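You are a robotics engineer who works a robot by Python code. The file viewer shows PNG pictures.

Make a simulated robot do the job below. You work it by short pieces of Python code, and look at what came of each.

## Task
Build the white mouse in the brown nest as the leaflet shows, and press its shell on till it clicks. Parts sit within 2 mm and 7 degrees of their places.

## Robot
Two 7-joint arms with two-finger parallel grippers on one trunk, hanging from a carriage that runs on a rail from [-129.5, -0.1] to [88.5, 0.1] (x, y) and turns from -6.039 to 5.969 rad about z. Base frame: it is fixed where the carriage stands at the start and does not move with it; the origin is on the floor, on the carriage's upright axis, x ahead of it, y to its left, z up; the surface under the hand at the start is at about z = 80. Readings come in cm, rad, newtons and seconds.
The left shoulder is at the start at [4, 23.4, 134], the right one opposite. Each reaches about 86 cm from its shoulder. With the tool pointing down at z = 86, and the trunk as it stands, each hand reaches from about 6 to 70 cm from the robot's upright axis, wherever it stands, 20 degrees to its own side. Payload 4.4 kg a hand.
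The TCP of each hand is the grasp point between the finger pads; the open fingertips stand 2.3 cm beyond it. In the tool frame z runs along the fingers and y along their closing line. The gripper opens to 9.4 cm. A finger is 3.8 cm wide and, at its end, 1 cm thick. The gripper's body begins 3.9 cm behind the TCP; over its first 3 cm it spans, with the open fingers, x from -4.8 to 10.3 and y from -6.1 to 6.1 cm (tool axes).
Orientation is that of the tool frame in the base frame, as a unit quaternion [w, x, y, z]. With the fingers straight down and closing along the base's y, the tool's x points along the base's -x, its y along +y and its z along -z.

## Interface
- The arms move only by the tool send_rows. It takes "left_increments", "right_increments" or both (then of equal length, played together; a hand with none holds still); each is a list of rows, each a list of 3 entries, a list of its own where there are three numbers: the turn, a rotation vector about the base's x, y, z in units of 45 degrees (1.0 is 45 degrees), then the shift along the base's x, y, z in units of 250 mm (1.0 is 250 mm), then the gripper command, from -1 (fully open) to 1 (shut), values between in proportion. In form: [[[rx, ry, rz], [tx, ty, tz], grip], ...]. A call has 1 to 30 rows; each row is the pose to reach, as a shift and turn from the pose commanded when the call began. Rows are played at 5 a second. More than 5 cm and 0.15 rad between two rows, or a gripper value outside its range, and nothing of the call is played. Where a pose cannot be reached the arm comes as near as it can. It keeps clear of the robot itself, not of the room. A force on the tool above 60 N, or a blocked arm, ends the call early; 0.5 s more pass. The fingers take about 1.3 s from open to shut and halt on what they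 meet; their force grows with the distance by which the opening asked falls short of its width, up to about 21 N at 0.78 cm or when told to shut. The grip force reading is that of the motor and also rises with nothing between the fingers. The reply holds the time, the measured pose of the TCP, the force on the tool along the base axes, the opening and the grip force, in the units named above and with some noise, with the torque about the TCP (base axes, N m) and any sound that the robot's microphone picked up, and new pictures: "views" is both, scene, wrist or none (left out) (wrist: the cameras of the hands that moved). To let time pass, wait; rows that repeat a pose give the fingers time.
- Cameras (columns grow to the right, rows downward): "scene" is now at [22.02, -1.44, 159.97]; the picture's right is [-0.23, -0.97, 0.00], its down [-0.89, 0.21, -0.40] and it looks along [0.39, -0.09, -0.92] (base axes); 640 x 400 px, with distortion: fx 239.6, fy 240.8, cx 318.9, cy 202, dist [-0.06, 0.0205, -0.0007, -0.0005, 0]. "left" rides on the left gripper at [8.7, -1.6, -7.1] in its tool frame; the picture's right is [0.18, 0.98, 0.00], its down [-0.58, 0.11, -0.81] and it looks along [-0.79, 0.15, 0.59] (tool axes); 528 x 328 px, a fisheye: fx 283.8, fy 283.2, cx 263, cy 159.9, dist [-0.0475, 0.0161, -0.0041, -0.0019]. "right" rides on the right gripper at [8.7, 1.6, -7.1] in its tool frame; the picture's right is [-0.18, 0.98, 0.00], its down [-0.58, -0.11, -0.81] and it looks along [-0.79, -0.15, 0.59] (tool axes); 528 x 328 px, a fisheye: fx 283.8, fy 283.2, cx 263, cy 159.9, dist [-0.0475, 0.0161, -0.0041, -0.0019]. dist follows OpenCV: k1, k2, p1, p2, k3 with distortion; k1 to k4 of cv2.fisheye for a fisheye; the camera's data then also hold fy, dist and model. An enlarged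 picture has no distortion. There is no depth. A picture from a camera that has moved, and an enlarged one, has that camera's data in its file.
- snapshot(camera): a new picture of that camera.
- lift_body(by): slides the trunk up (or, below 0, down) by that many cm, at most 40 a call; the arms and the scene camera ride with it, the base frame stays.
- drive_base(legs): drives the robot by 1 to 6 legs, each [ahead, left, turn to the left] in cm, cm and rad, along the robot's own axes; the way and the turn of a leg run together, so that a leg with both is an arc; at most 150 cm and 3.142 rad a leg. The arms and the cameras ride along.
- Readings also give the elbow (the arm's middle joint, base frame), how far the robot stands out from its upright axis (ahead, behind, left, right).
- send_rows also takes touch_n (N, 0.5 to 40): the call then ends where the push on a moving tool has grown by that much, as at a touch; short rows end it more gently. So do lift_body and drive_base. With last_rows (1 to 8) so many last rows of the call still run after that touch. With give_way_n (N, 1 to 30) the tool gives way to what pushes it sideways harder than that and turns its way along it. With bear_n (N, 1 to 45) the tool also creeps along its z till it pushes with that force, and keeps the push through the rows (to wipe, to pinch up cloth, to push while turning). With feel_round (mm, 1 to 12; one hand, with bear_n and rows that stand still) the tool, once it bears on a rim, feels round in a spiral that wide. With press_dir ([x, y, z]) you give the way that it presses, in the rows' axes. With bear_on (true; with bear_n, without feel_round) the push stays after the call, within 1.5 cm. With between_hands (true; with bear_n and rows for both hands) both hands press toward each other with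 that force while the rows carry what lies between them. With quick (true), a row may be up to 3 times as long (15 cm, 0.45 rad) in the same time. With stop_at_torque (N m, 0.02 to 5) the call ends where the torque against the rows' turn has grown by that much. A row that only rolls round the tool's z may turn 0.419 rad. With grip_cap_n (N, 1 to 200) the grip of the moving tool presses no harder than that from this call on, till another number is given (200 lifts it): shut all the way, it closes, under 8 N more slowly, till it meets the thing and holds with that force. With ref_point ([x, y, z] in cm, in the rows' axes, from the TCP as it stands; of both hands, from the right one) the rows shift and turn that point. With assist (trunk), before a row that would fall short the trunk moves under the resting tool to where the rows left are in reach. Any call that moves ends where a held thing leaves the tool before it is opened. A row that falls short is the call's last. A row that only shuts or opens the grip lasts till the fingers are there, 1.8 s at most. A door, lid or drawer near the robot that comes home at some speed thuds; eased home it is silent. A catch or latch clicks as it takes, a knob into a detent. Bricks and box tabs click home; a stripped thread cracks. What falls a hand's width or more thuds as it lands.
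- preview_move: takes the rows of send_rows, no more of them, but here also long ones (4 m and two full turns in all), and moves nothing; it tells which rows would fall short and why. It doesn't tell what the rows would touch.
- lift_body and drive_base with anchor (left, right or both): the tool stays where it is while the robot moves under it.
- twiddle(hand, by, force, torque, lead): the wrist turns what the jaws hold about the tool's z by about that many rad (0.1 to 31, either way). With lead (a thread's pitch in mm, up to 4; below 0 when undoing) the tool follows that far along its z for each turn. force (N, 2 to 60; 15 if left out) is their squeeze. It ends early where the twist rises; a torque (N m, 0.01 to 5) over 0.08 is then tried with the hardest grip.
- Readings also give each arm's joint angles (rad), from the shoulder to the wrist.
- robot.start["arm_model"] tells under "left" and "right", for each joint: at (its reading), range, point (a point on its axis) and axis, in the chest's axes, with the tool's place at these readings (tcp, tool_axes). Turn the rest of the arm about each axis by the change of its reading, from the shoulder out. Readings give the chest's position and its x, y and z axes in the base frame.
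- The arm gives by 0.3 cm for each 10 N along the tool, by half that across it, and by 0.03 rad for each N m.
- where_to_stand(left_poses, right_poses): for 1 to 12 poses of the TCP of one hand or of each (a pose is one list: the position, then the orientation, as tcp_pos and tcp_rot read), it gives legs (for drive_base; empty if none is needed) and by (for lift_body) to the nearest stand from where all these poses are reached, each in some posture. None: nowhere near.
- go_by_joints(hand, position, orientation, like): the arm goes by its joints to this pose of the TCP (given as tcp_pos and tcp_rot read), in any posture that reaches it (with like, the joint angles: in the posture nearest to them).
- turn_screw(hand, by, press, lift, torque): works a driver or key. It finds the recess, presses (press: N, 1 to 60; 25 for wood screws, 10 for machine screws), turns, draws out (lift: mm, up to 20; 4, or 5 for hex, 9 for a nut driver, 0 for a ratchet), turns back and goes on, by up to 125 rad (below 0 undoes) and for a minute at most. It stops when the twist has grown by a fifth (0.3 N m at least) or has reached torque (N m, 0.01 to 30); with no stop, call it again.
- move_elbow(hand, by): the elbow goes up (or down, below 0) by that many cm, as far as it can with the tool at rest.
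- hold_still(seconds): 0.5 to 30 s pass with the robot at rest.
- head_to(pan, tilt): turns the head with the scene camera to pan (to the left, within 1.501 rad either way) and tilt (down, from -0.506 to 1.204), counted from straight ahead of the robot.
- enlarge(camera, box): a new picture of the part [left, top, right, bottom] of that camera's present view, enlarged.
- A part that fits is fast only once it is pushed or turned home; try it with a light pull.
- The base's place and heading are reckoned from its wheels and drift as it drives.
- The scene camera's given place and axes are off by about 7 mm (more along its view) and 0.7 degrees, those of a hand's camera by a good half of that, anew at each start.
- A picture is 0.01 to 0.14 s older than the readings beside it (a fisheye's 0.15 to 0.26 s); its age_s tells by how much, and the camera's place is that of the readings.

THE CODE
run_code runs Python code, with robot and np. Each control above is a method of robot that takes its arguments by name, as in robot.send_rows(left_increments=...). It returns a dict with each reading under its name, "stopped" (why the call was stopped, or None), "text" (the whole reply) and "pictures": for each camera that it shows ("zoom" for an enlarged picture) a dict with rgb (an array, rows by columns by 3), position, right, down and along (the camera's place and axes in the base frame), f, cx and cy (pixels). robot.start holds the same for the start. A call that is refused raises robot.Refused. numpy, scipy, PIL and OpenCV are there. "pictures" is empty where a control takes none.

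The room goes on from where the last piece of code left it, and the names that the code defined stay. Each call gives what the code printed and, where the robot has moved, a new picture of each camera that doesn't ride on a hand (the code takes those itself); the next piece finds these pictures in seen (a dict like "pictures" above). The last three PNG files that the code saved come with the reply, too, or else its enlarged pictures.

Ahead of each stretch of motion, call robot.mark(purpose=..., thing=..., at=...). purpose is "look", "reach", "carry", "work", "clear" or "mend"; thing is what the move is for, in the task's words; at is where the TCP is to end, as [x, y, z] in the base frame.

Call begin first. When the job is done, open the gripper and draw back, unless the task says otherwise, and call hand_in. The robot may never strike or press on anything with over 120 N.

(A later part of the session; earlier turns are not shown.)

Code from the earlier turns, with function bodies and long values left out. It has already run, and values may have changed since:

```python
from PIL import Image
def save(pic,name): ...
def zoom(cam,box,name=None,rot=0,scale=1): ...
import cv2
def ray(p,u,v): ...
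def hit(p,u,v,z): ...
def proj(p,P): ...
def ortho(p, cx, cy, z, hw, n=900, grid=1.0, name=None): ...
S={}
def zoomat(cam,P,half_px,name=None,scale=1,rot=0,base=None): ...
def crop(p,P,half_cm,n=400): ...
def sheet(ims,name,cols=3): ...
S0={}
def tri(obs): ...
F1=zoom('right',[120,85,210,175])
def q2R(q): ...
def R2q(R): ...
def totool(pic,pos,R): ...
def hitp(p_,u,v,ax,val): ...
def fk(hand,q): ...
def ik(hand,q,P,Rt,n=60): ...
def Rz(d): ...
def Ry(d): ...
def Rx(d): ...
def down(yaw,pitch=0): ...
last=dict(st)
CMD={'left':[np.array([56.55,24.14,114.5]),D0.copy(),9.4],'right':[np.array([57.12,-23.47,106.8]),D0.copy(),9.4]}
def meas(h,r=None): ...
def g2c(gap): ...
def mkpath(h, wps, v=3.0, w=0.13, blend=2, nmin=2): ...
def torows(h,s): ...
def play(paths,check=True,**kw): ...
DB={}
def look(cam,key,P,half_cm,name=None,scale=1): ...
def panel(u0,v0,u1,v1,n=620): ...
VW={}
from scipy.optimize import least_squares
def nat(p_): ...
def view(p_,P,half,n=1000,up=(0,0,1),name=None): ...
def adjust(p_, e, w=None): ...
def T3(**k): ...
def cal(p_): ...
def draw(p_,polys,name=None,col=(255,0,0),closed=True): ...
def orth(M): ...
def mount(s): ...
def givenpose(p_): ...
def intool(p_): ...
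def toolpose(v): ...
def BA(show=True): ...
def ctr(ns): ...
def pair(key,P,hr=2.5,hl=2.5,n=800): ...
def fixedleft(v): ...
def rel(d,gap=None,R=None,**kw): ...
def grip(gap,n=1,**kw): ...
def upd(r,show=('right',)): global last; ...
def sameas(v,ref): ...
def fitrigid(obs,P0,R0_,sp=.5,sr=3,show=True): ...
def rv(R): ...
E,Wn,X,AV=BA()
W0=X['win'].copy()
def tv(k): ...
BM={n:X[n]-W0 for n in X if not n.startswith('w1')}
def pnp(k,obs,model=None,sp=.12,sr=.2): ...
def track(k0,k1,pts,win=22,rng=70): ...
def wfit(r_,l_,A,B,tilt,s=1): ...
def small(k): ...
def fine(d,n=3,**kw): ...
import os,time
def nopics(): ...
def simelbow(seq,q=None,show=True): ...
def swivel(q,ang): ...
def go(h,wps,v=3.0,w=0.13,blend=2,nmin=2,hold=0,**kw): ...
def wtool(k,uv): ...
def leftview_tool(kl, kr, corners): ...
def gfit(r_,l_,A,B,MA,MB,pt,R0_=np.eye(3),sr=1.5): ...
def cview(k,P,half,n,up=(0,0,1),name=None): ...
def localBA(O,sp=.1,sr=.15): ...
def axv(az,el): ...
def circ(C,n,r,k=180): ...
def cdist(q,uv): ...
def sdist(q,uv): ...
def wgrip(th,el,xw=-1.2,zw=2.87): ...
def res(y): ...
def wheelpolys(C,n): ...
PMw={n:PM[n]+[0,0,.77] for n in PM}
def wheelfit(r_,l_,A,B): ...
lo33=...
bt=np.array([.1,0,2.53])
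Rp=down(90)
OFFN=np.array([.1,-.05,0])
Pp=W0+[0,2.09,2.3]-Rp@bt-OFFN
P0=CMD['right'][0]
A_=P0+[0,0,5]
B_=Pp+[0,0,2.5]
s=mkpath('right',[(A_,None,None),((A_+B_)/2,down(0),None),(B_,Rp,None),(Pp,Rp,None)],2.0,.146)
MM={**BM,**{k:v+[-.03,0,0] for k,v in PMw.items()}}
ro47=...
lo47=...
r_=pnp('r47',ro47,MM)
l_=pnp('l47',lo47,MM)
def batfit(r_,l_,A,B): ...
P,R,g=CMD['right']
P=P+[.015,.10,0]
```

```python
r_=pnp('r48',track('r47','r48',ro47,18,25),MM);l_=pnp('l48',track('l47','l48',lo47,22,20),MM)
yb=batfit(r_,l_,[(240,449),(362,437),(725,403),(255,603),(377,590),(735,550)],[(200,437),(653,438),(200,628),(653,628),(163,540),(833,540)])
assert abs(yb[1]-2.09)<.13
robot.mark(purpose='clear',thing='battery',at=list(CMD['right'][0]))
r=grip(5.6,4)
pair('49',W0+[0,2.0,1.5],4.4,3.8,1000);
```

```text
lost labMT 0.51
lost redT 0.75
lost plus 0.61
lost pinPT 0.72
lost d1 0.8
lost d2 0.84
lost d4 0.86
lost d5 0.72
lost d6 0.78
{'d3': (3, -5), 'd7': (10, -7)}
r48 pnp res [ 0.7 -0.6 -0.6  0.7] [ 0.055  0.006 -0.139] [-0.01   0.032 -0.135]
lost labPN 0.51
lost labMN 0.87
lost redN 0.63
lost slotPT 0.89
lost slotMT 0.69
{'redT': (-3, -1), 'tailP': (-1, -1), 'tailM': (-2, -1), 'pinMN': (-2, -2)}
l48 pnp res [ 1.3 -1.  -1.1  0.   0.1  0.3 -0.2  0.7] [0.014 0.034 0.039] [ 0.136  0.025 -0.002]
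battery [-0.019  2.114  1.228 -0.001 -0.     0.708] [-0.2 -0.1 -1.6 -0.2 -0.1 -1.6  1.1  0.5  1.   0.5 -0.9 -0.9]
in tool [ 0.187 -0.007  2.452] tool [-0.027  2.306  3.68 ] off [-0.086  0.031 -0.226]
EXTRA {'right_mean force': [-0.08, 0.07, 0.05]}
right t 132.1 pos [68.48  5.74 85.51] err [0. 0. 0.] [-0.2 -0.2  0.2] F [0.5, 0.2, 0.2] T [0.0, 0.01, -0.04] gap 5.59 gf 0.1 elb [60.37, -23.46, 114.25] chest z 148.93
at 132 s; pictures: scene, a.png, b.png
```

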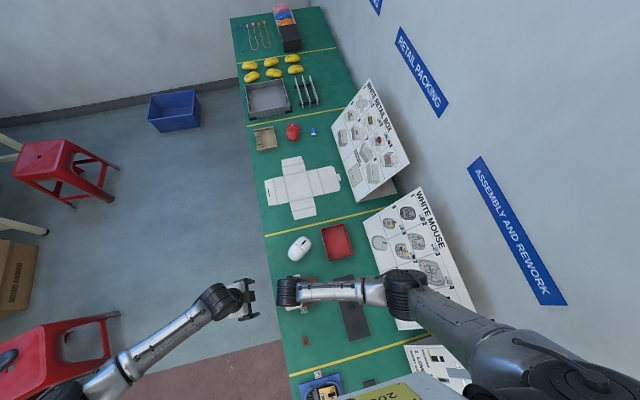

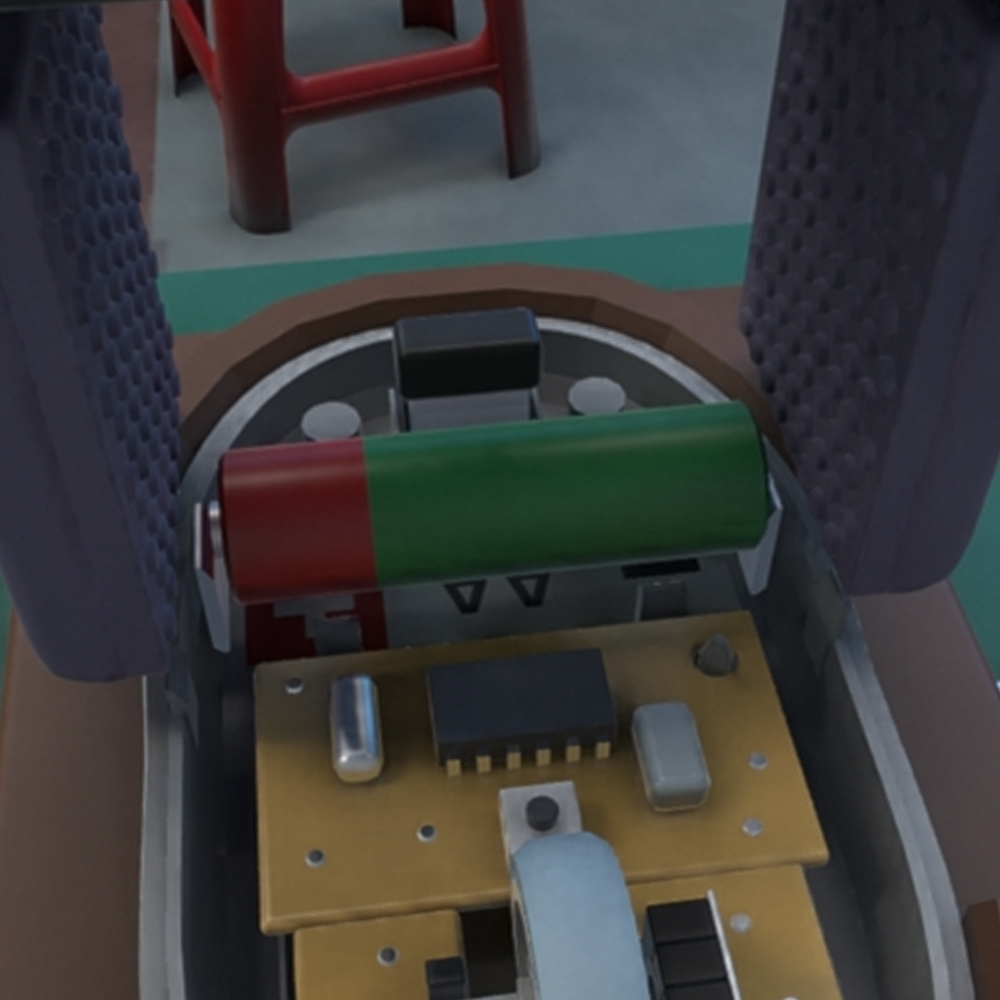

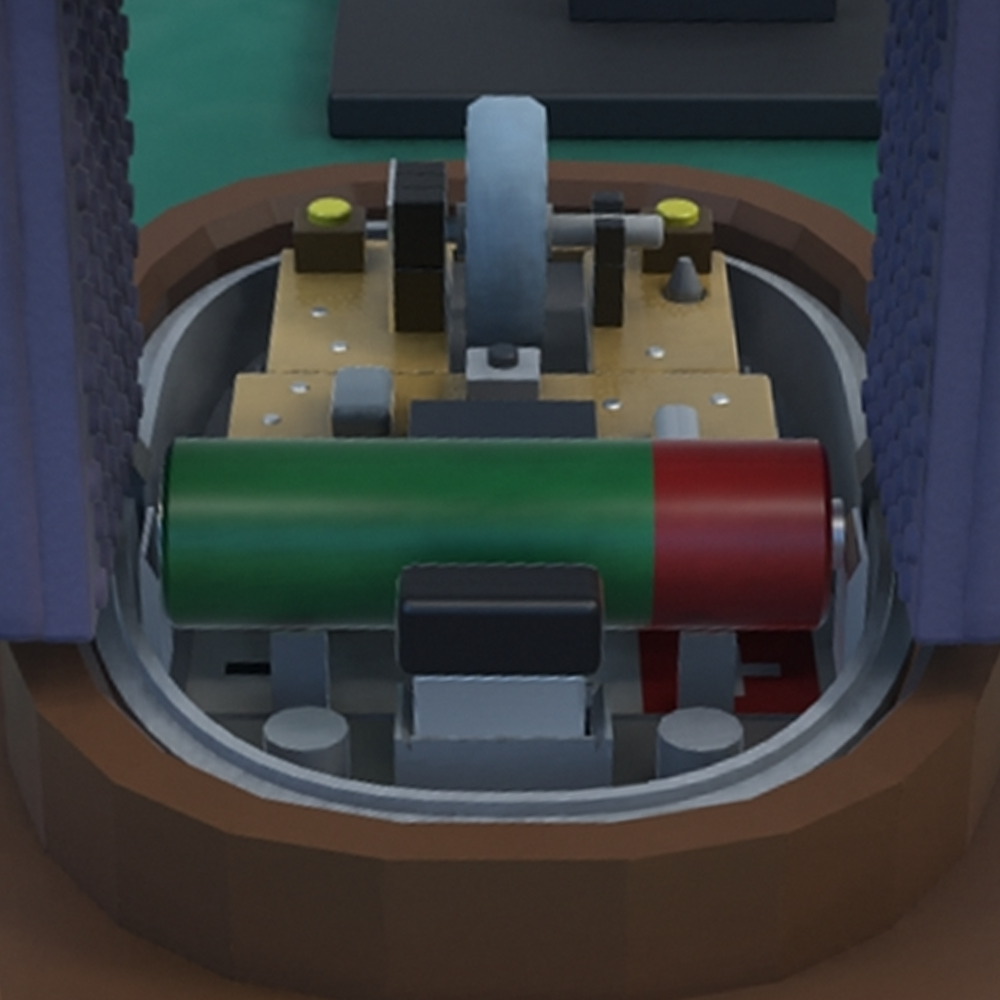

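```python
P,R,g=CMD['right'];Pz=P.copy()
robot.mark(purpose='work',thing='battery',at=list(P+[0,-.2,-.05]))
U=P+[0,-.2,.95]
r=play({'right':[(P+[0,0,.5],R,5.6),(U,R,5.6),(U,R,5.6),(U,R,2.2)]})
assert last['right_finger_gap']<2.4
r=play({'right':[(U+[0,0,-z],R,2.2) for z in(.2,.4,.55,.7,.85,1.0,1.15,1.3,1.4,1.4,1.4,1.4)]},touch_n=22)
pair('50',W0+[0,2.0,1.5],4.4,3.8,1000);small('50')
```

```text
EXTRA {'right_mean force': [-0.03, -0.01, 0.1]}
right t 135.2 pos [68.42  5.5  86.51] err [-0.06 -0.04  0.05] [-0.3 -0.2  0. ] F [0.5, 0.8, 1.0] T [0.02, 0.02, 0.01] gap 2.17 gf 0.1 elb [60.23, -23.69, 114.39] chest z 148.93
EXTRA {'right_mean force': [-1.25, -1.53, 10.49], 'heard': 'snap'}
right t 137.8 pos [68.55  5.76 85.51] err [0.07 0.22 0.45] [-0.2 -0.1  0.2] F [-1.5, -1.5, 10.5] T [-0.04, 0.0, -0.03] gap 2.17 gf 0.1 elb [60.33, -23.2, 114.09] chest z 148.93
at 138 s; pictures: scene, a.png
```

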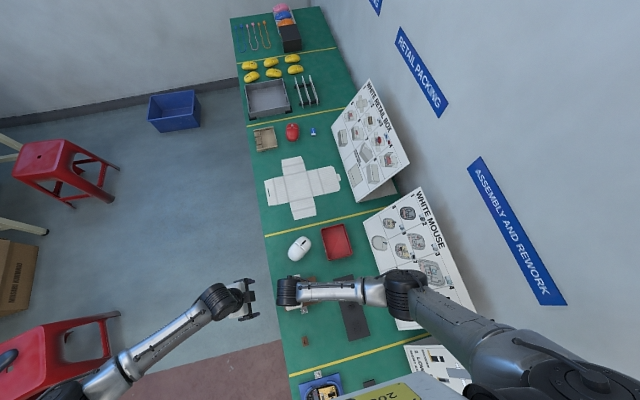

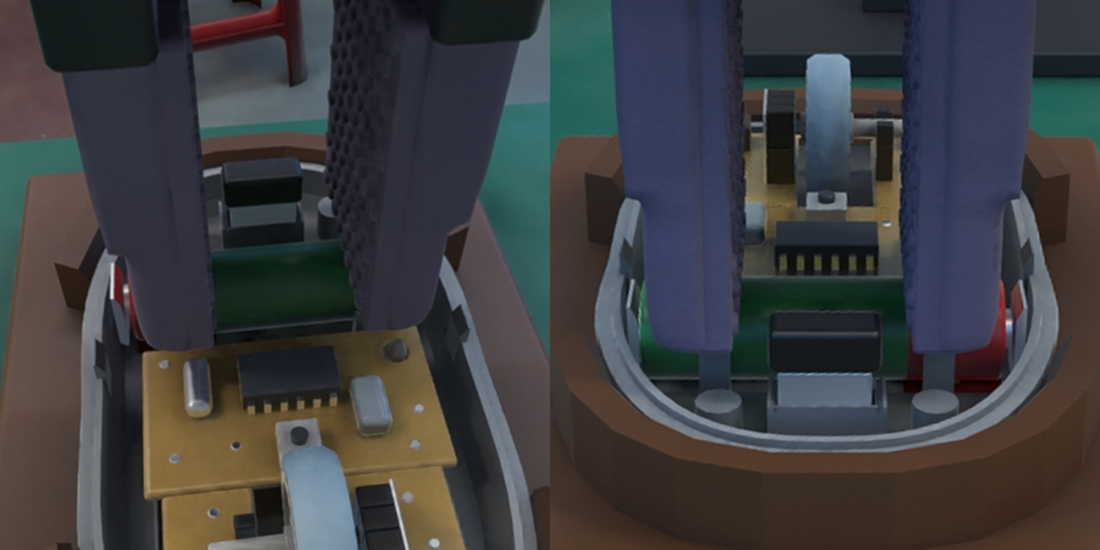

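```python
nopics()
im=Image.fromarray(F1['rgb'][0:180,210:480]).resize((1080,720),Image.BICUBIC).rotate(180);im.save('a.png')
im=Image.fromarray(S['post']['rgb']).rotate(90,expand=True);im.crop((235,255,365,375)).resize((780,720),Image.BICUBIC).save('b.png')
```

```text
at 138 s; pictures: a.png, b.png
```

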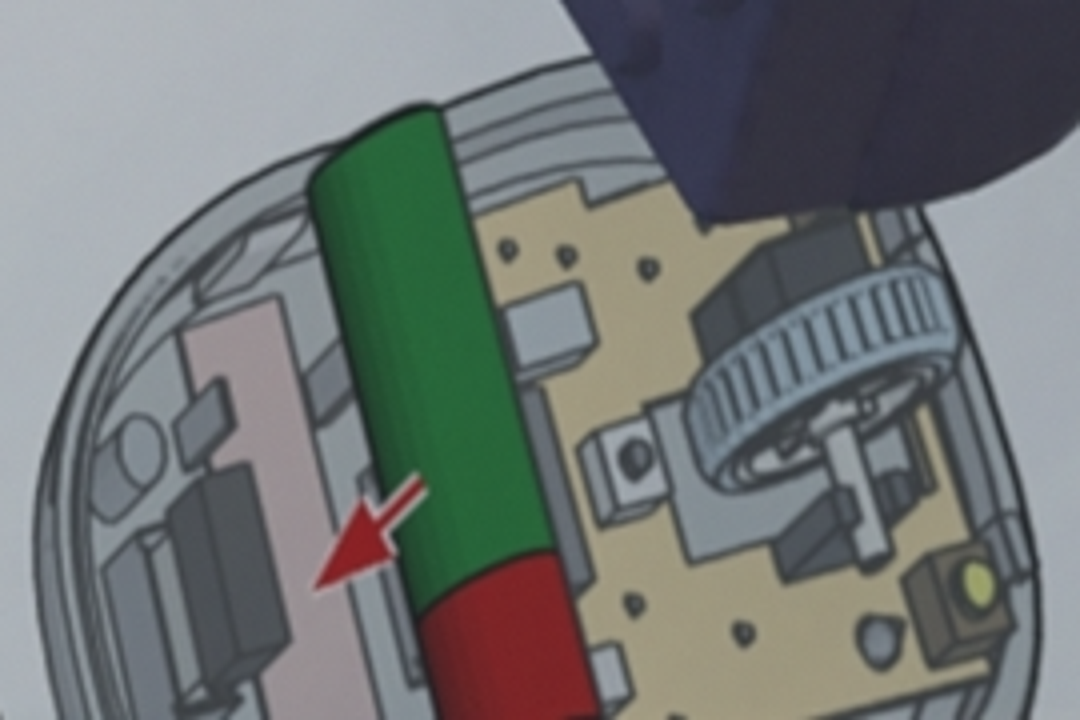

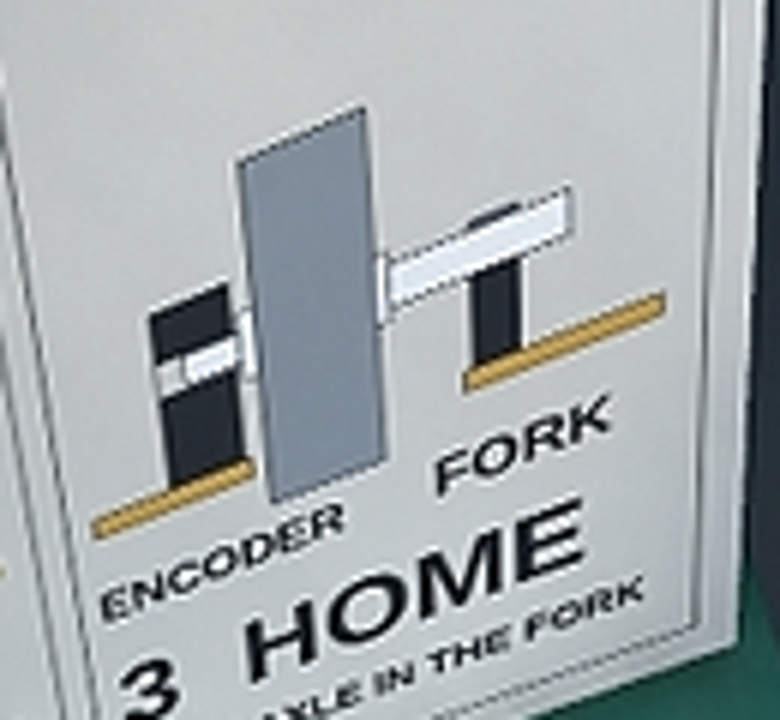

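```python
pp=[(PMw['d5'],(507,249)),(PMw['d6'],(567,257)),(PMw['d7'],(649,269)),(PMw['d3'],(635,604)),(PMw['d4'],(744,633)),(PMw['btn'],(640,457)),(PMw['swM'],(981,582)),(BM['pinMN'],(901,622)),(BM['tailP'],(142,448)),(BM['labPN'],(279,294)),(BM['labPT'],(180,330)),([-1.03,-2.53,.77],(784,583)),([-.74,-1.68,.77],(692,564)),([2.25,-1.68,.77],(580,179))]
Xs=np.array([np.r_[a_,1] for a_,_ in pp]);U_=np.array([b_ for _,b_ in pp],float)
A0=np.linalg.lstsq(Xs,U_,rcond=None)[0]
def pj(m,Xs): return (Xs@m[:8].reshape(4,2))/(1+Xs[:,:3]@m[8:])[:,None]
s=least_squares(lambda m:np.r_[(pj(m,Xs)-U_).ravel(),m[8:]/.02],np.r_[A0.ravel(),0,0,0]);print(s.fun.round(1))
for xe in(-1.25,-1.3,-1.35,-1.4): print(xe,pj(s.x,np.array([[xe,-2.9,1.51,1]])))
print('fork prong outer top corners',pj(s.x,np.array([[-1.03,-2.53,1.73,1],[-1.03,-2.73,1.73,1],[-1.03,-3.27,1.73,1]])))
im=np.array(Image.fromarray(F1['rgb'][0:180,210:480]).resize((1080,720),Image.BICUBIC).rotate(180).resize((3240,2160),Image.BICUBIC))
for xe,col in((-1.3,(0,255,0)),(-1.385,(255,0,0))):
    q_=circ(np.array([xe,-2.9,1.51]),np.array([1.,0,0]),.135);cv2.polylines(im,[np.round(pj(s.x,np.c_[q_,np.ones(len(q_))])*3).astype(np.int32)],True,col,1)
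q_=np.array([[-1.03,-2.53,.77],[-1.03,-2.53,1.73],[-1.03,-2.73,1.73],[-1.03,-2.73,1.35],[-1.03,-3.07,1.35],[-1.03,-3.07,1.73],[-1.03,-3.27,1.73],[-1.03,-3.27,.77]]);cv2.polylines(im,[np.round(pj(s.x,np.c_[q_,np.ones(len(q_))])*3).astype(np.int32)],True,(255,255,0),1)
nopics();Image.fromarray(im[1150:1850,2200:2950]).save('a.png')
```

```text
[ 1.5  1.4 -0.  -0.4 -0.4  0.3  0.1 -0.4  1.2 -1.  -0.1 -2.  -1.   1.4  0.1  3.  -0.1  0.2 -0.4  0.  -0.3  1.3  0.3 -2.6 -0.7 -0.  -0.1 -1.1  1.   0.7 -0.3]
-1.25 [[877.121 557.182]]
-1.3 [[879.361 564.266]]
-1.35 [[881.605 571.365]]
-1.4 [[883.853 578.479]]
fork prong outer top corners [[844.627 523.899]
 [864.43  518.064]
 [918.54  502.119]]
at 138 s; pictures: a.png
```

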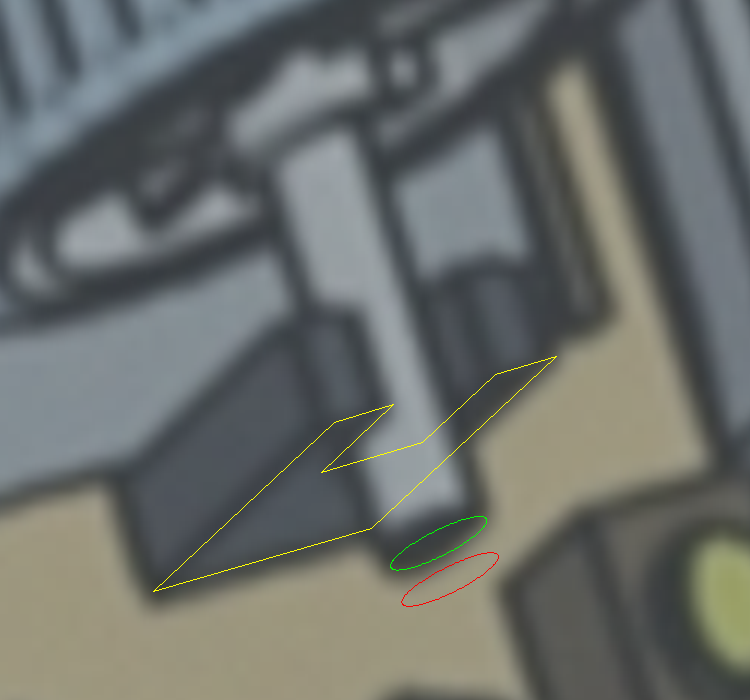

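```python
P,R,g=CMD['right'];G=np.array([68.46,-.37,86.17])
robot.mark(purpose='mend',thing='scroll wheel',at=list(G))
r=go('right',[([68.47,5.5,86.7],None,2.2),([68.46,-.37,86.7],None,2.2),(G,None,2.2)],v=1.5,hold=2,blend=1)
nopics();pair('51',W0+[0,-2.3,1.5],2.9,2.6,1000);os.remove('a.png')
l_=pnp('l51',track('l33','l51',lo33,30,45),PMw)
```

```text
EXTRA {'right_mean force': [-0.18, 0.05, -0.44]}
right t 139.9 pos [68.32 -0.38 86.11] err [-0.14 -0.01 -0.06] [-0.3 -0.2  0. ] F [0.9, -0.8, -0.1] T [0.02, -0.04, -0.03] gap 2.17 gf 0.1 elb [59.96, -29.56, 114.59] chest z 148.93
lost d1 0.48
lost swM 0.64
lost swP 0.6
{'d2': (10, -1), 'd3': (10, -1), 'd4': (10, -1), 'd5': (11, -1), 'd6': (11, -1), 'd7': (12, -1), 'd8': (11, -2), 'btn': (11, -1)}
l51 pnp res [ 0.2 -0.1  0.5 -0.8  0.9 -0.5  1.3 -0.5 -0.1 -1.1 -1.1 -0.6 -0.   1.7 -1.7  2. ] [ 0.007 -0.027  0.019] [0.082 0.109 0.103]
at 140 s; pictures: scene, b.png
```

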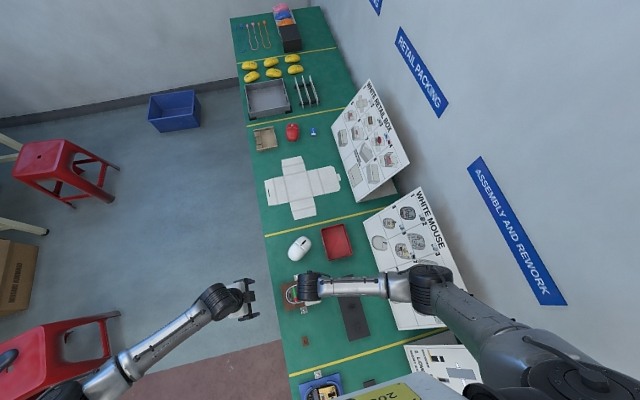

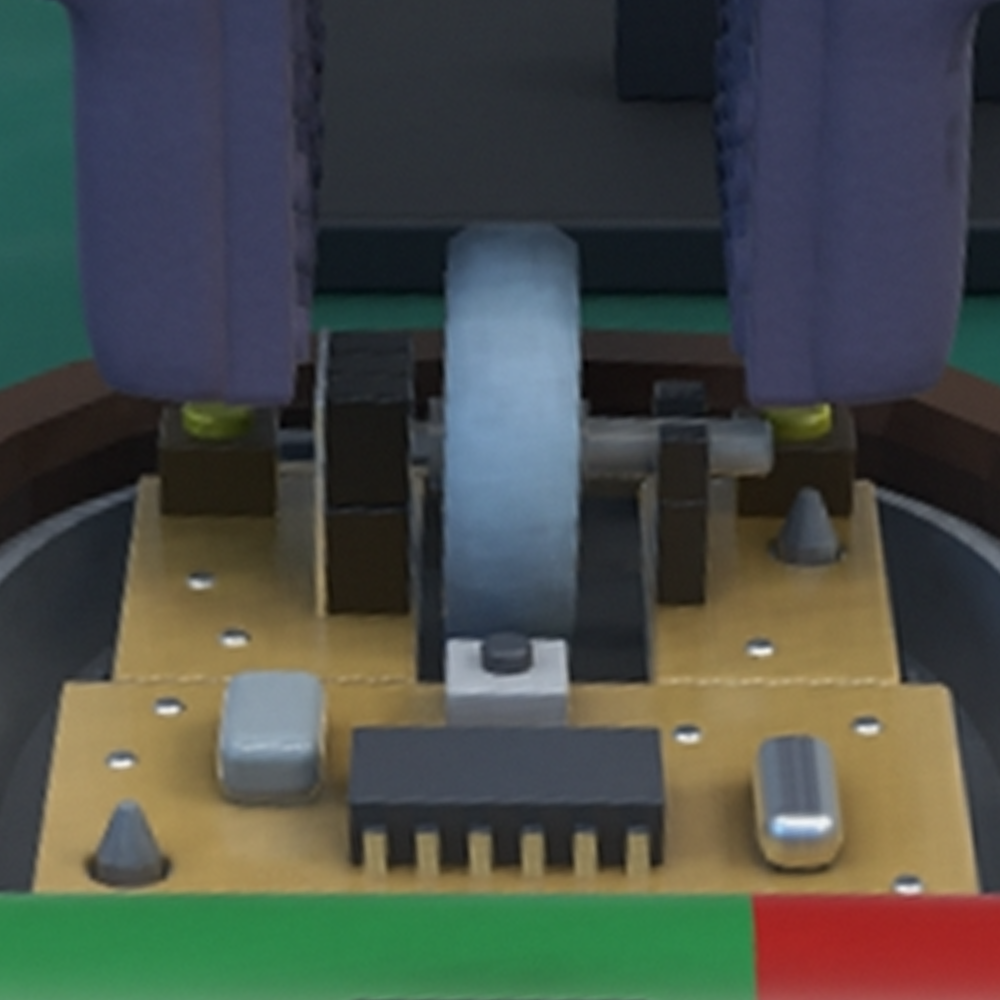

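```python
f1=hitp(l_,293,403,1,W0[1]-2.03)-W0;print(f1,hitp(l_,772,447,1,W0[1]-2.9)-W0)
P,R,g=CMD['right'];P=P+[.04,0,max(0,2.08-f1[2])]
r=play({'right':[(P,R,2.2),(P,R,0),(P,R,0)]},grip_cap_n=18)
robot.mark(purpose='work',thing='scroll wheel',at=list(P+[.2,0,0]))
r=play({'right':[(P+[d,0,0],R,0) for d in(.1,.2,.3,.38,.46,.46,.46,.46)]},touch_n=12)
nopics();pair('52',W0+[0,-2.3,1.5],2.9,2.6,1000);os.remove('a.png')
l_=pnp('l52',track('l33','l52',lo33,30,45),PMw)
e=track('l51','l52',dict(e=(772,447)),14);print([hitp(l_,*v_,1,W0[1]-2.9)-W0 for v_ in e.values()],last['chest position'])
```

```text
[ 1.081 -2.03   2.134] [-1.383 -2.9    1.518]
EXTRA {'right_mean force': [-0.09, 0.56, -0.23]}
right t 141.2 pos [68.34 -0.38 86.13] err [-0.16 -0.01 -0.04] [-0.3 -0.2  0. ] F [0.4, 0.2, -0.4] T [-0.01, 0.0, 0.02] gap 0.54 gf 18.5 elb [59.96, -29.56, 114.59] chest z 148.93
EXTRA {'right_mean force': [-6.06, -0.81, 2.08]}
right t 143.0 pos [68.51 -0.37 86.2 ] err [-0.45  0.    0.03] [-0.2  0.6  0.3] F [-6.3, -1.3, 1.7] T [0.01, 0.21, 0.04] gap 0.54 gf 19.2 elb [60.0, -29.3, 114.69] chest z 148.98
lost d1 0.49
lost swM 0.85
{'d2': (5, 3), 'd3': (6, 6), 'd4': (5, 5), 'd5': (7, 14), 'd6': (7, 14), 'd7': (7, 13), 'd8': (7, 14), 'swP': (4, 15), 'btn': (5, 9)}
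l52 pnp res [ 0.5  1.3 -0.2 -0.2  1.3  0.6  1.1 -1.1 -0.3 -2.1 -0.2 -1.1  0.  -0.1 -0.8  0.8 -1.4  1.8] [-0.018 -0.008  0.051] [ 0.021 -0.671 -0.257]
{'e': (-42, 60)}
[array([-1.199, -2.9  ,  1.218])] [41.86, -0.02, 148.98]
at 143 s; pictures: scene, b.png
```

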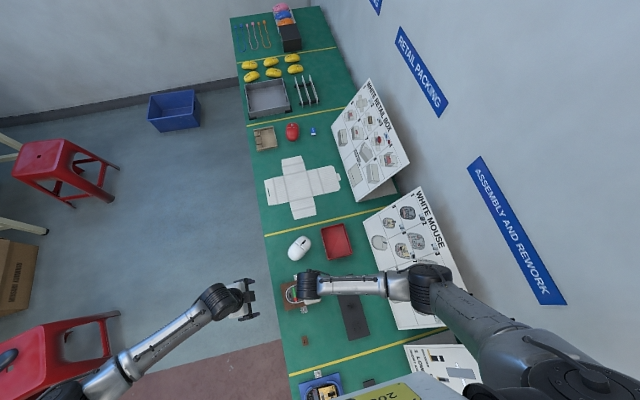

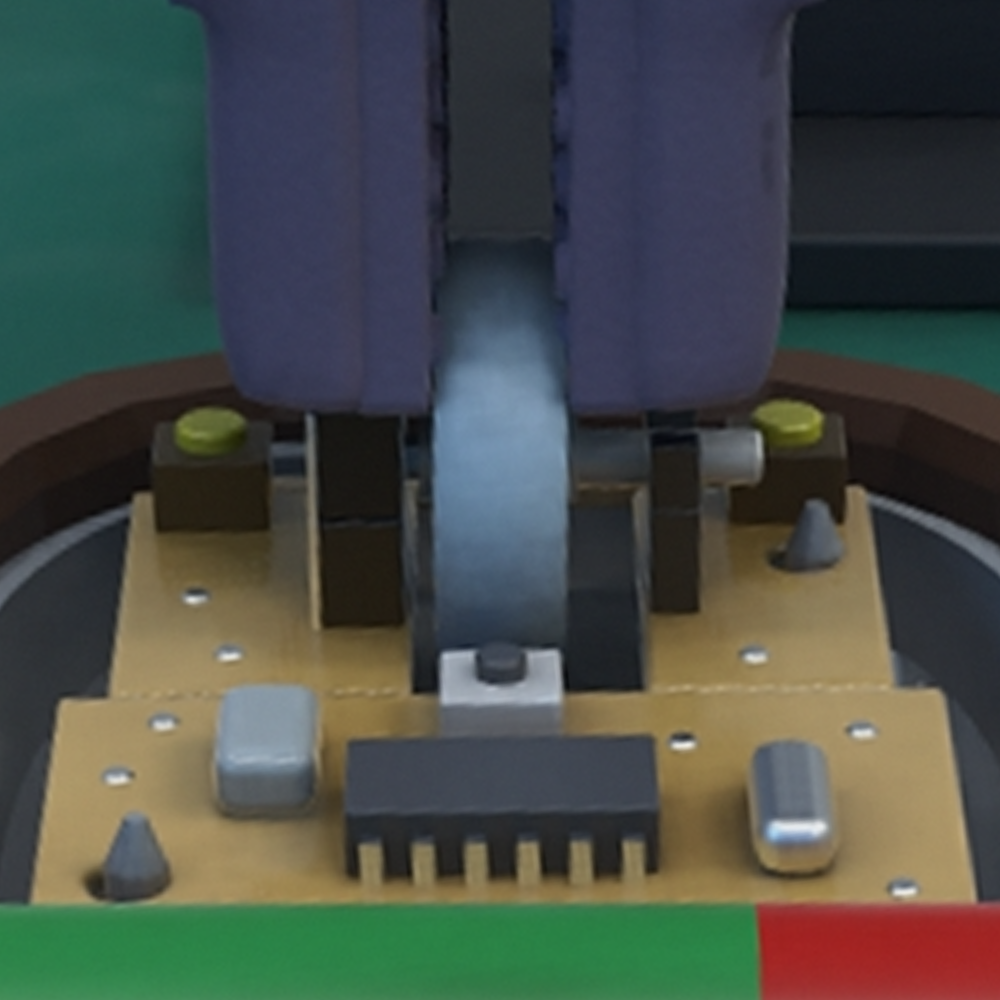

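```python
P,R,g=CMD['right']
r=play({'right':[(P+[d,0,-d*.3],R,0) for d in(.1,.2,.28,.28,.28,.28)]},touch_n=8)
nopics();pair('53',W0+[0,-2.3,1.5],2.9,2.6,1000);os.remove('a.png')
```

```text
EXTRA {'right_mean force': [-9.78, -2.68, 5.92]}
right t 144.4 pos [68.67 -0.4  86.26] err [-0.57 -0.03  0.17] [-0.2  0.7  0.3] F [-10.1, -2.4, 5.6] T [-0.04, 0.22, 0.07] gap 0.54 gf 18.7 elb [59.99, -29.14, 114.91] chest z 148.98
at 144 s; pictures: scene, b.png
```

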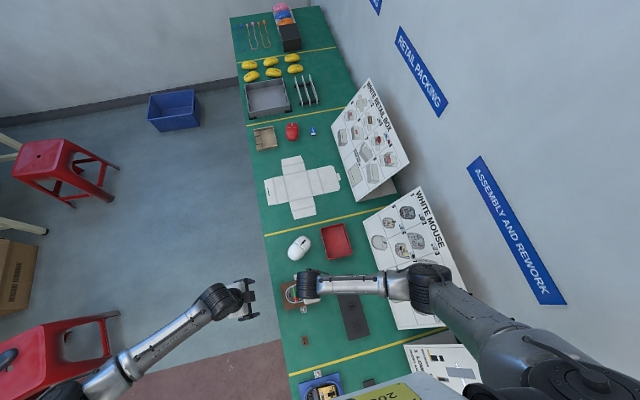

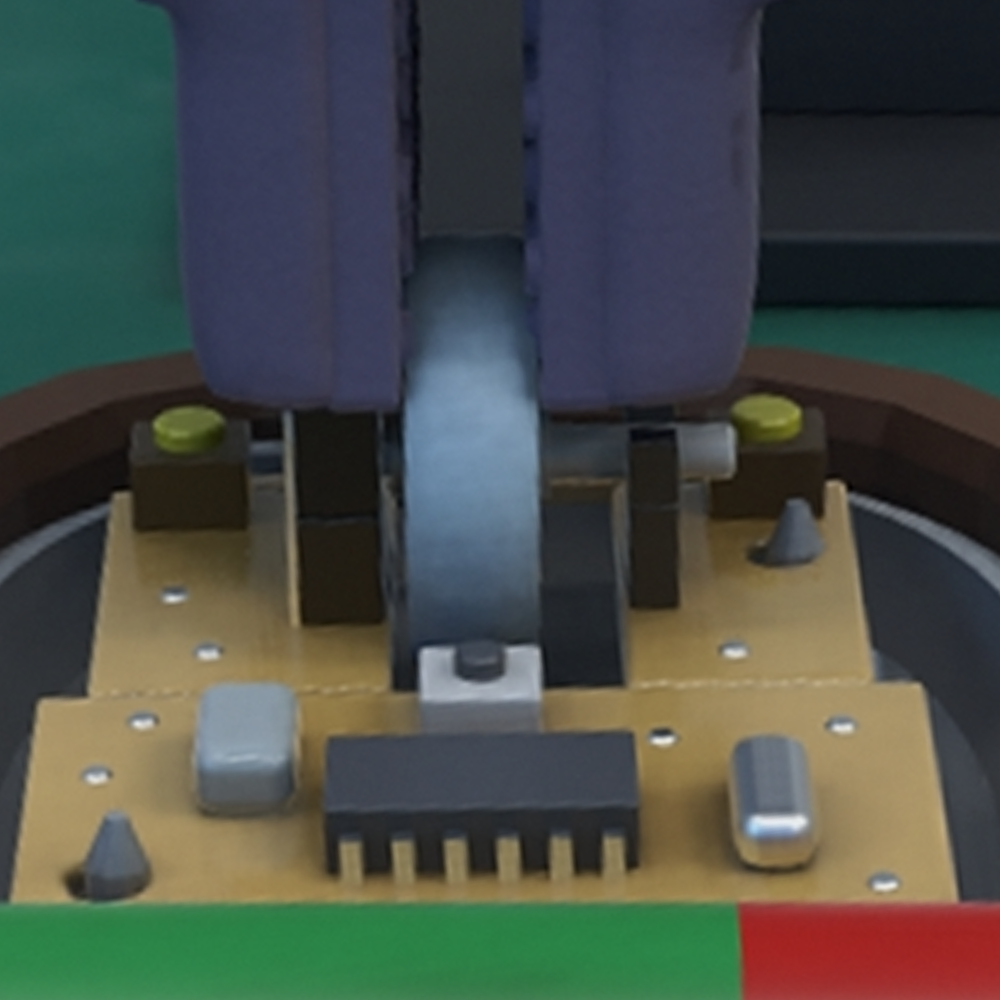

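```python
ims=[]
for xc in(0,.06):
    im=np.array(Image.fromarray(F1['rgb'][0:180,210:480]).resize((1080,720),Image.BICUBIC).rotate(180).resize((2160,1440),Image.BICUBIC))
    for dx,rr in((-.35,1.07),(.35,1.07),(0,1.165),(-.35,.9),(-1.375,.135),(-.42,.23)):
        q_=circ(np.array([xc+dx,-2.9,1.5]),np.array([1.,0,0]),rr);cv2.polylines(im,[np.round(pj(s.x,np.c_[q_,np.ones(len(q_))])*2).astype(np.int32)],True,(255,0,0),1)
    ims.append(im[480:1200,1330:1970])
nopics();sheet(ims,'a.png',2)
SH=np.array([83.8,.7,82.5]);look('scene','s53_shell',SH,6.5);VW['sh_s']=cview('s53_shell',SH,6,1100,(1,0,0),'b.png')
```

```text
at 144 s; pictures: a.png, b.png
```

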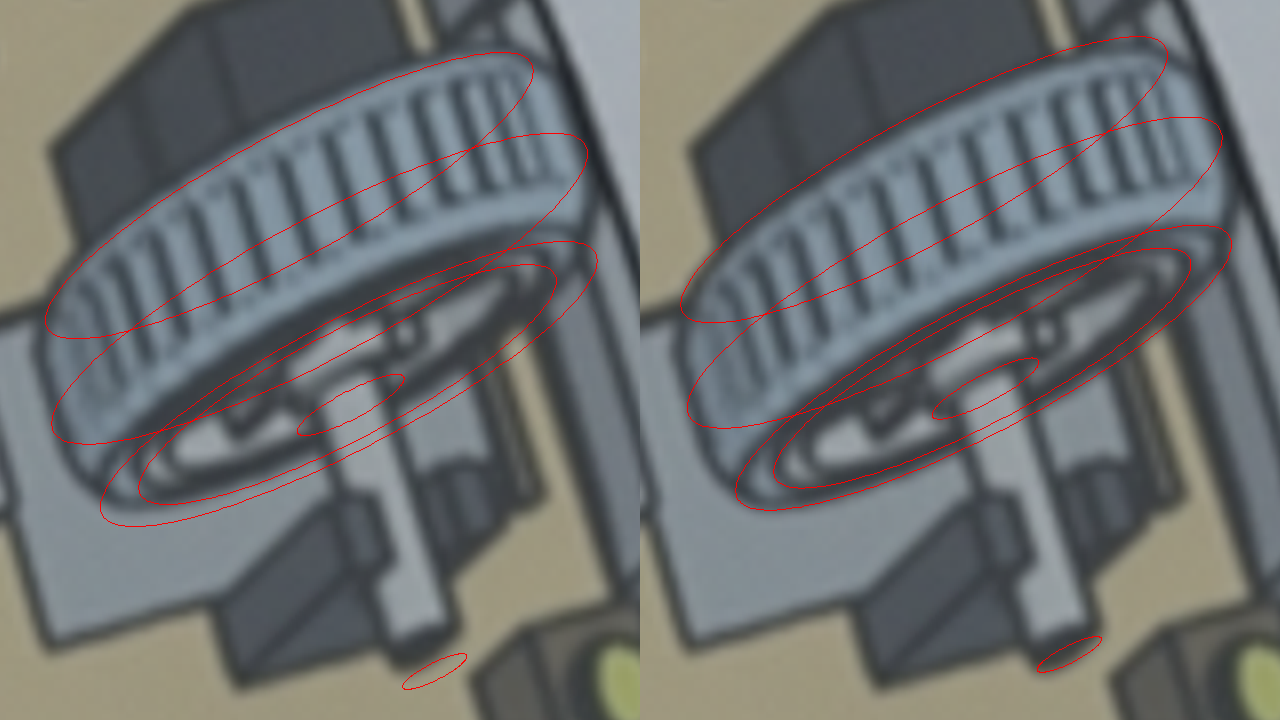

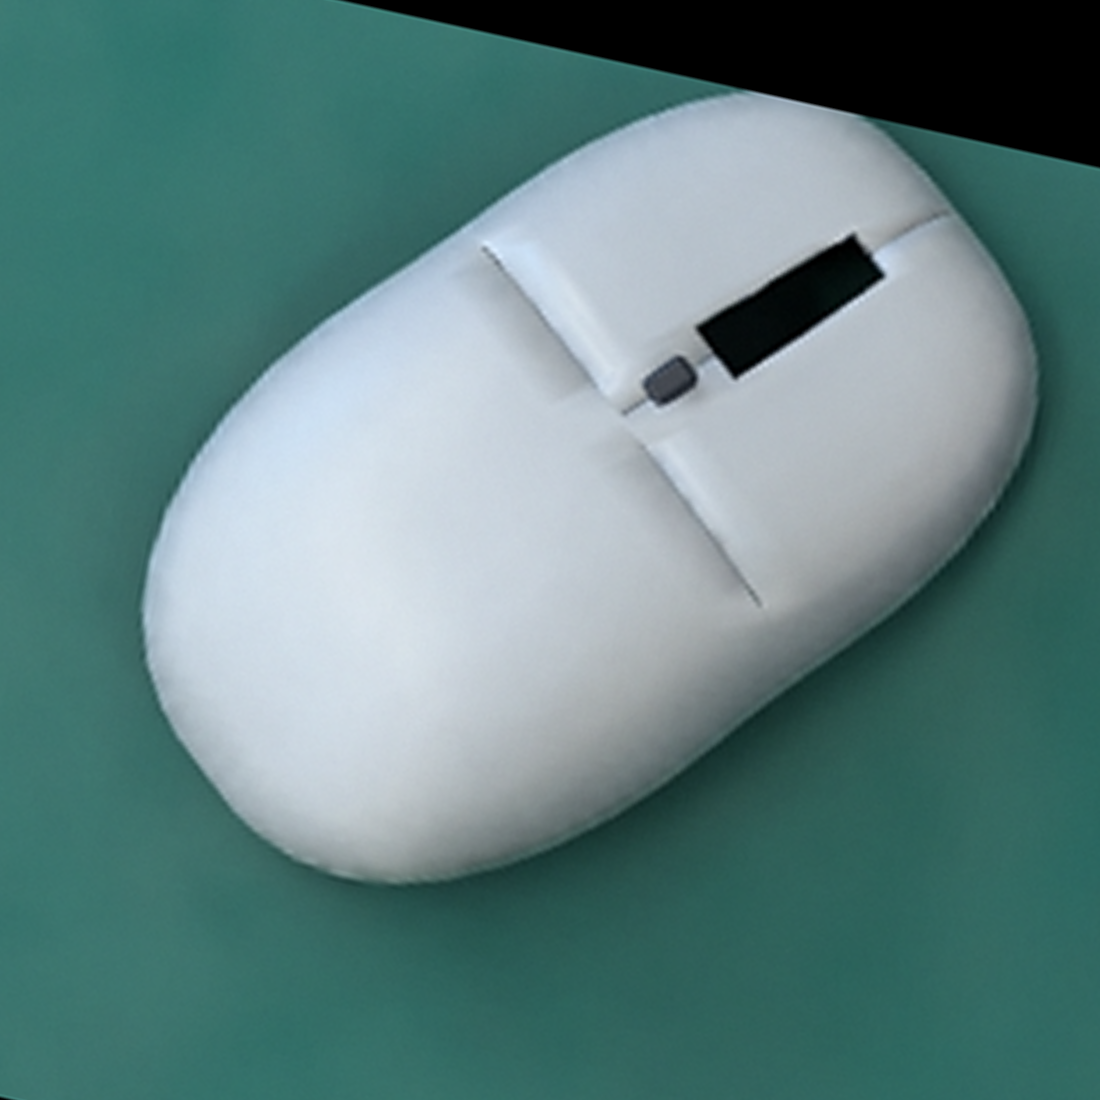

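```python
P,R,g=CMD['right'];P1=np.array([68.55,-.37,86.17]);G=np.array([68.36,1.75,85.36])
robot.mark(purpose='work',thing='scroll wheel',at=list(G))
r=play({'right':[((P+P1)/2,R,0),(P1,R,0),(P1,R,0),(P1,R,3.2)]})
r=go('right',[([G[0],G[1],86.1],None,3.2),(G,None,3.2)],v=.9,blend=1,hold=2)
nopics();pair('54',W0+[0,-2.3,1.5],0,2.6,1000)
l_=pnp('l54',track('l33','l54',lo33,30,45),PMw)
```

```text
EXTRA {'right_mean force': [-0.35, 0.07, 0.56]}
right t 145.7 pos [68.55 -0.38 86.1 ] err [ 0.   -0.01 -0.07] [-0.2  0.2  0.1] F [0.3, -0.1, 0.7] T [0.02, 0.0, 0.03] gap 3.15 gf 0.2 elb [59.75, -29.24, 114.29] chest z 148.97
EXTRA {'right_mean force': [0.0, 0.33, 0.43]}
right t 147.2 pos [68.45  1.76 85.35] err [ 0.09  0.01 -0.01] [-0.2  0.2  0.1] F [0.2, 0.6, -0.1] T [0.01, -0.03, -0.01] gap 3.15 gf 0.0 elb [59.65, -27.13, 114.22] chest z 148.97
lost d1 0.62
lost d2 0.36
lost d3 0.67
lost d4 0.77
lost d5 0.52
lost d6 0.39
lost d7 0.63
lost d8 0.59
lost swM 0.81
lost swP 0.45
{'btn': (3, -10)}
l54 pnp res [-0.  0.] [ 0.003  0.017 -0.036] [ 0.058 -0.002  0.004]
at 147 s; pictures: scene, b.png
```

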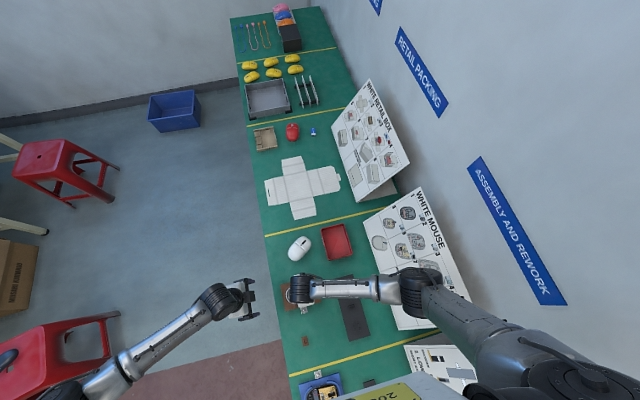

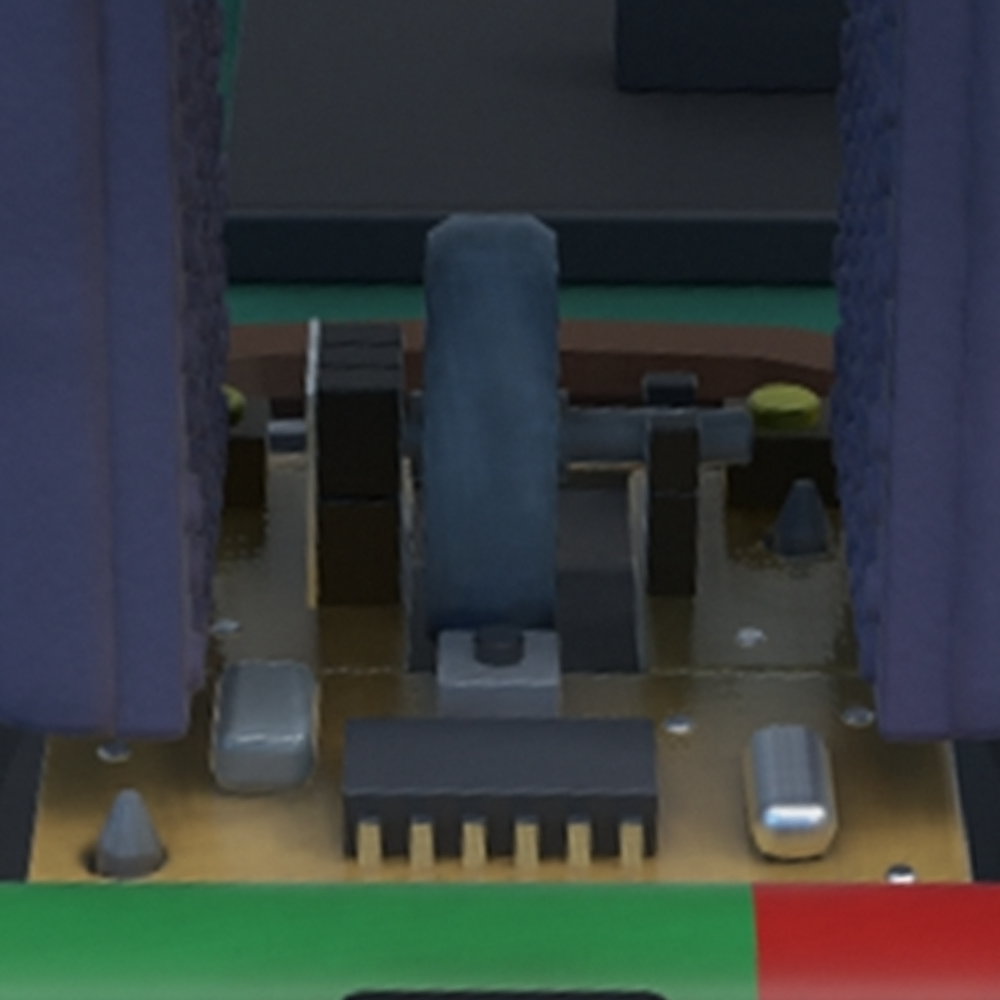

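```python
f1=hitp(l_,188,736,1,W0[1]+.1)-W0;print(f1);assert 1.15<f1[2]<1.42
r=grip(0,4,grip_cap_n=12)
nopics();pair('55',W0+[0,-2.3,1.5],2.9,2.6,1000);
```

```text
[1.495 0.1   1.263]
EXTRA {'right_mean force': [-0.03, -0.02, 0.1]}
right t 153.0 pos [68.41  1.75 85.35] err [ 0.05  0.   -0.01] [-0.2  0.2  0.1] F [-0.2, -0.3, -0.2] T [0.01, 0.02, 0.01] gap 2.17 gf 12.3 elb [59.65, -27.13, 114.22] chest z 148.97
at 154 s; pictures: scene, a.png, b.png
```

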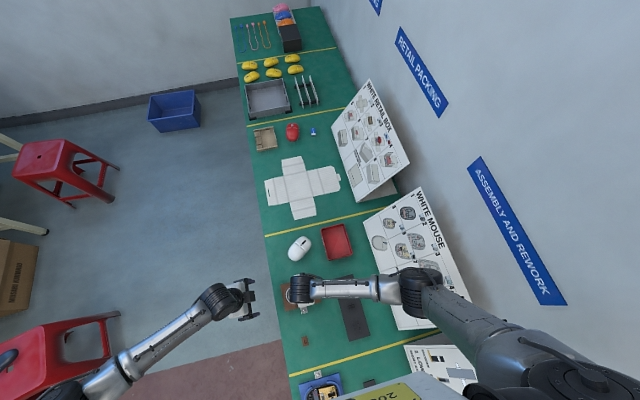

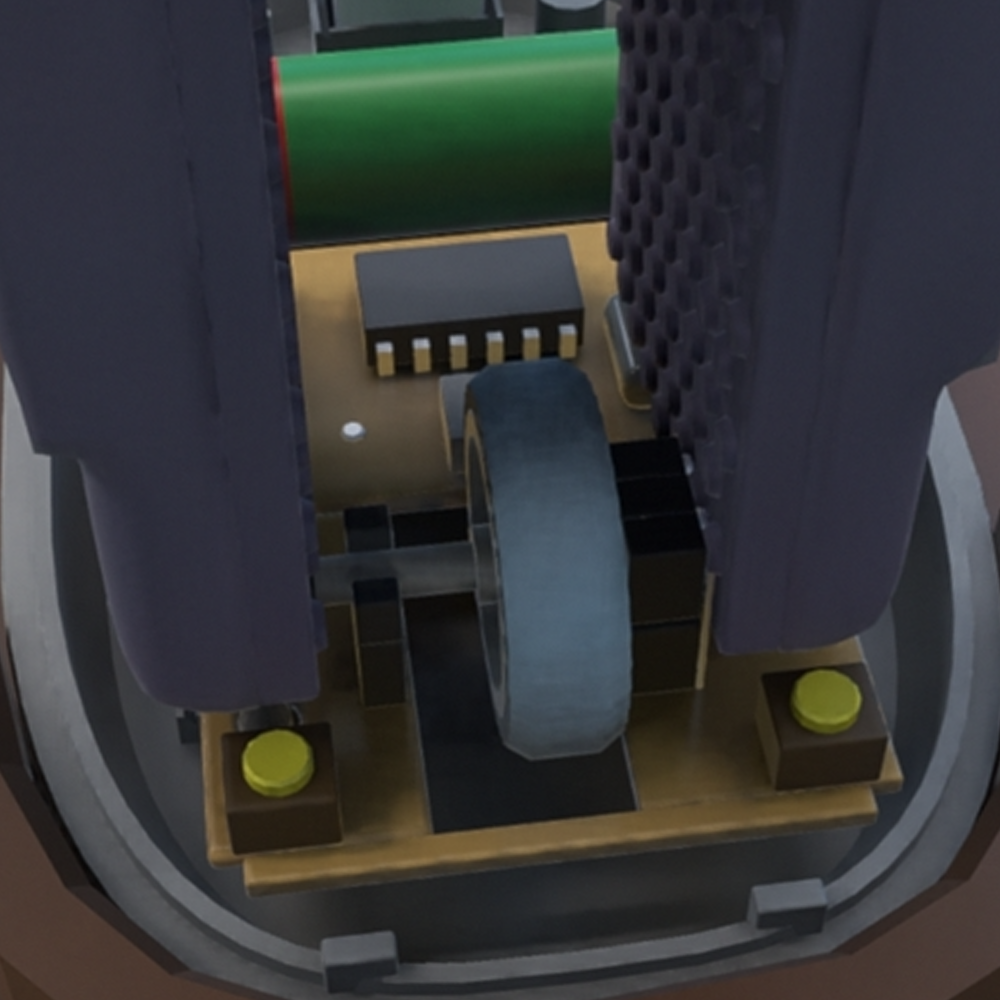

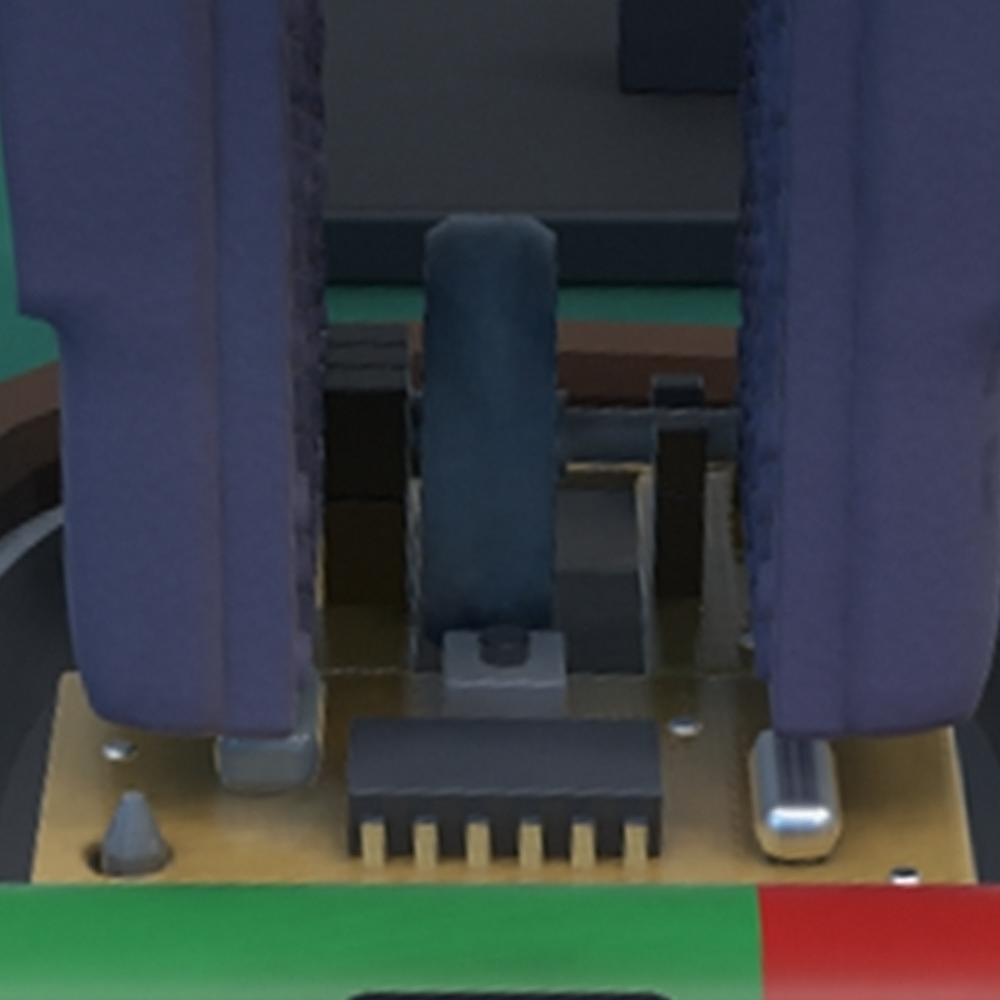

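```python
robot.mark(purpose='clear',thing='scroll wheel',at=list(CMD['right'][0]))
r=grip(3.2,3)
for uv,y_ in(((520,836),hit(AV['s3'],50,497,W0[2]+1)[1]),((520,116),hit(AV['s3'],1045,490,W0[2]+.55)[1])): print(hitp(AV['l2'],*uv,1,y_)-W0)
look('scene','s56_shell',SH+[.5,0,0],8);look('left','l56_shell',SH,7)
DB['s0_shell']=S0['shell']
VW['sh_s']=cview('s56_shell',SH+[.5,0,0],6,900,(1,0,0));VW['sh_0']=cview('s0_shell',SH+[.5,0,0],6,900);VW['sh_1']=cview('r1_shell',SH+[.5,0,0],6,900)
nopics();pair('56',W0+[0,-2.3,1.5],0,2.6,900);nopics()
save(VW['sh_s'],'a.png');save(VW['sh_1'],'b.png');sheet([VW['sh_0']['rgb'],VW['l56']['rgb']],'c.png',2)
```

```text
EXTRA {'right_mean force': [0.04, -0.12, 0.21]}
right t 155.0 pos [68.41  1.76 85.35] err [ 0.05  0.01 -0.01] [-0.2  0.2  0.1] F [-0.1, -0.7, 0.4] T [-0.02, -0.01, 0.01] gap 3.23 gf 0.0 elb [59.65, -27.13, 114.22] chest z 148.97
[0.024 5.082 0.824]
[-0.007 -4.921  0.583]
at 155 s; pictures: scene, a.png, b.png, c.png
```

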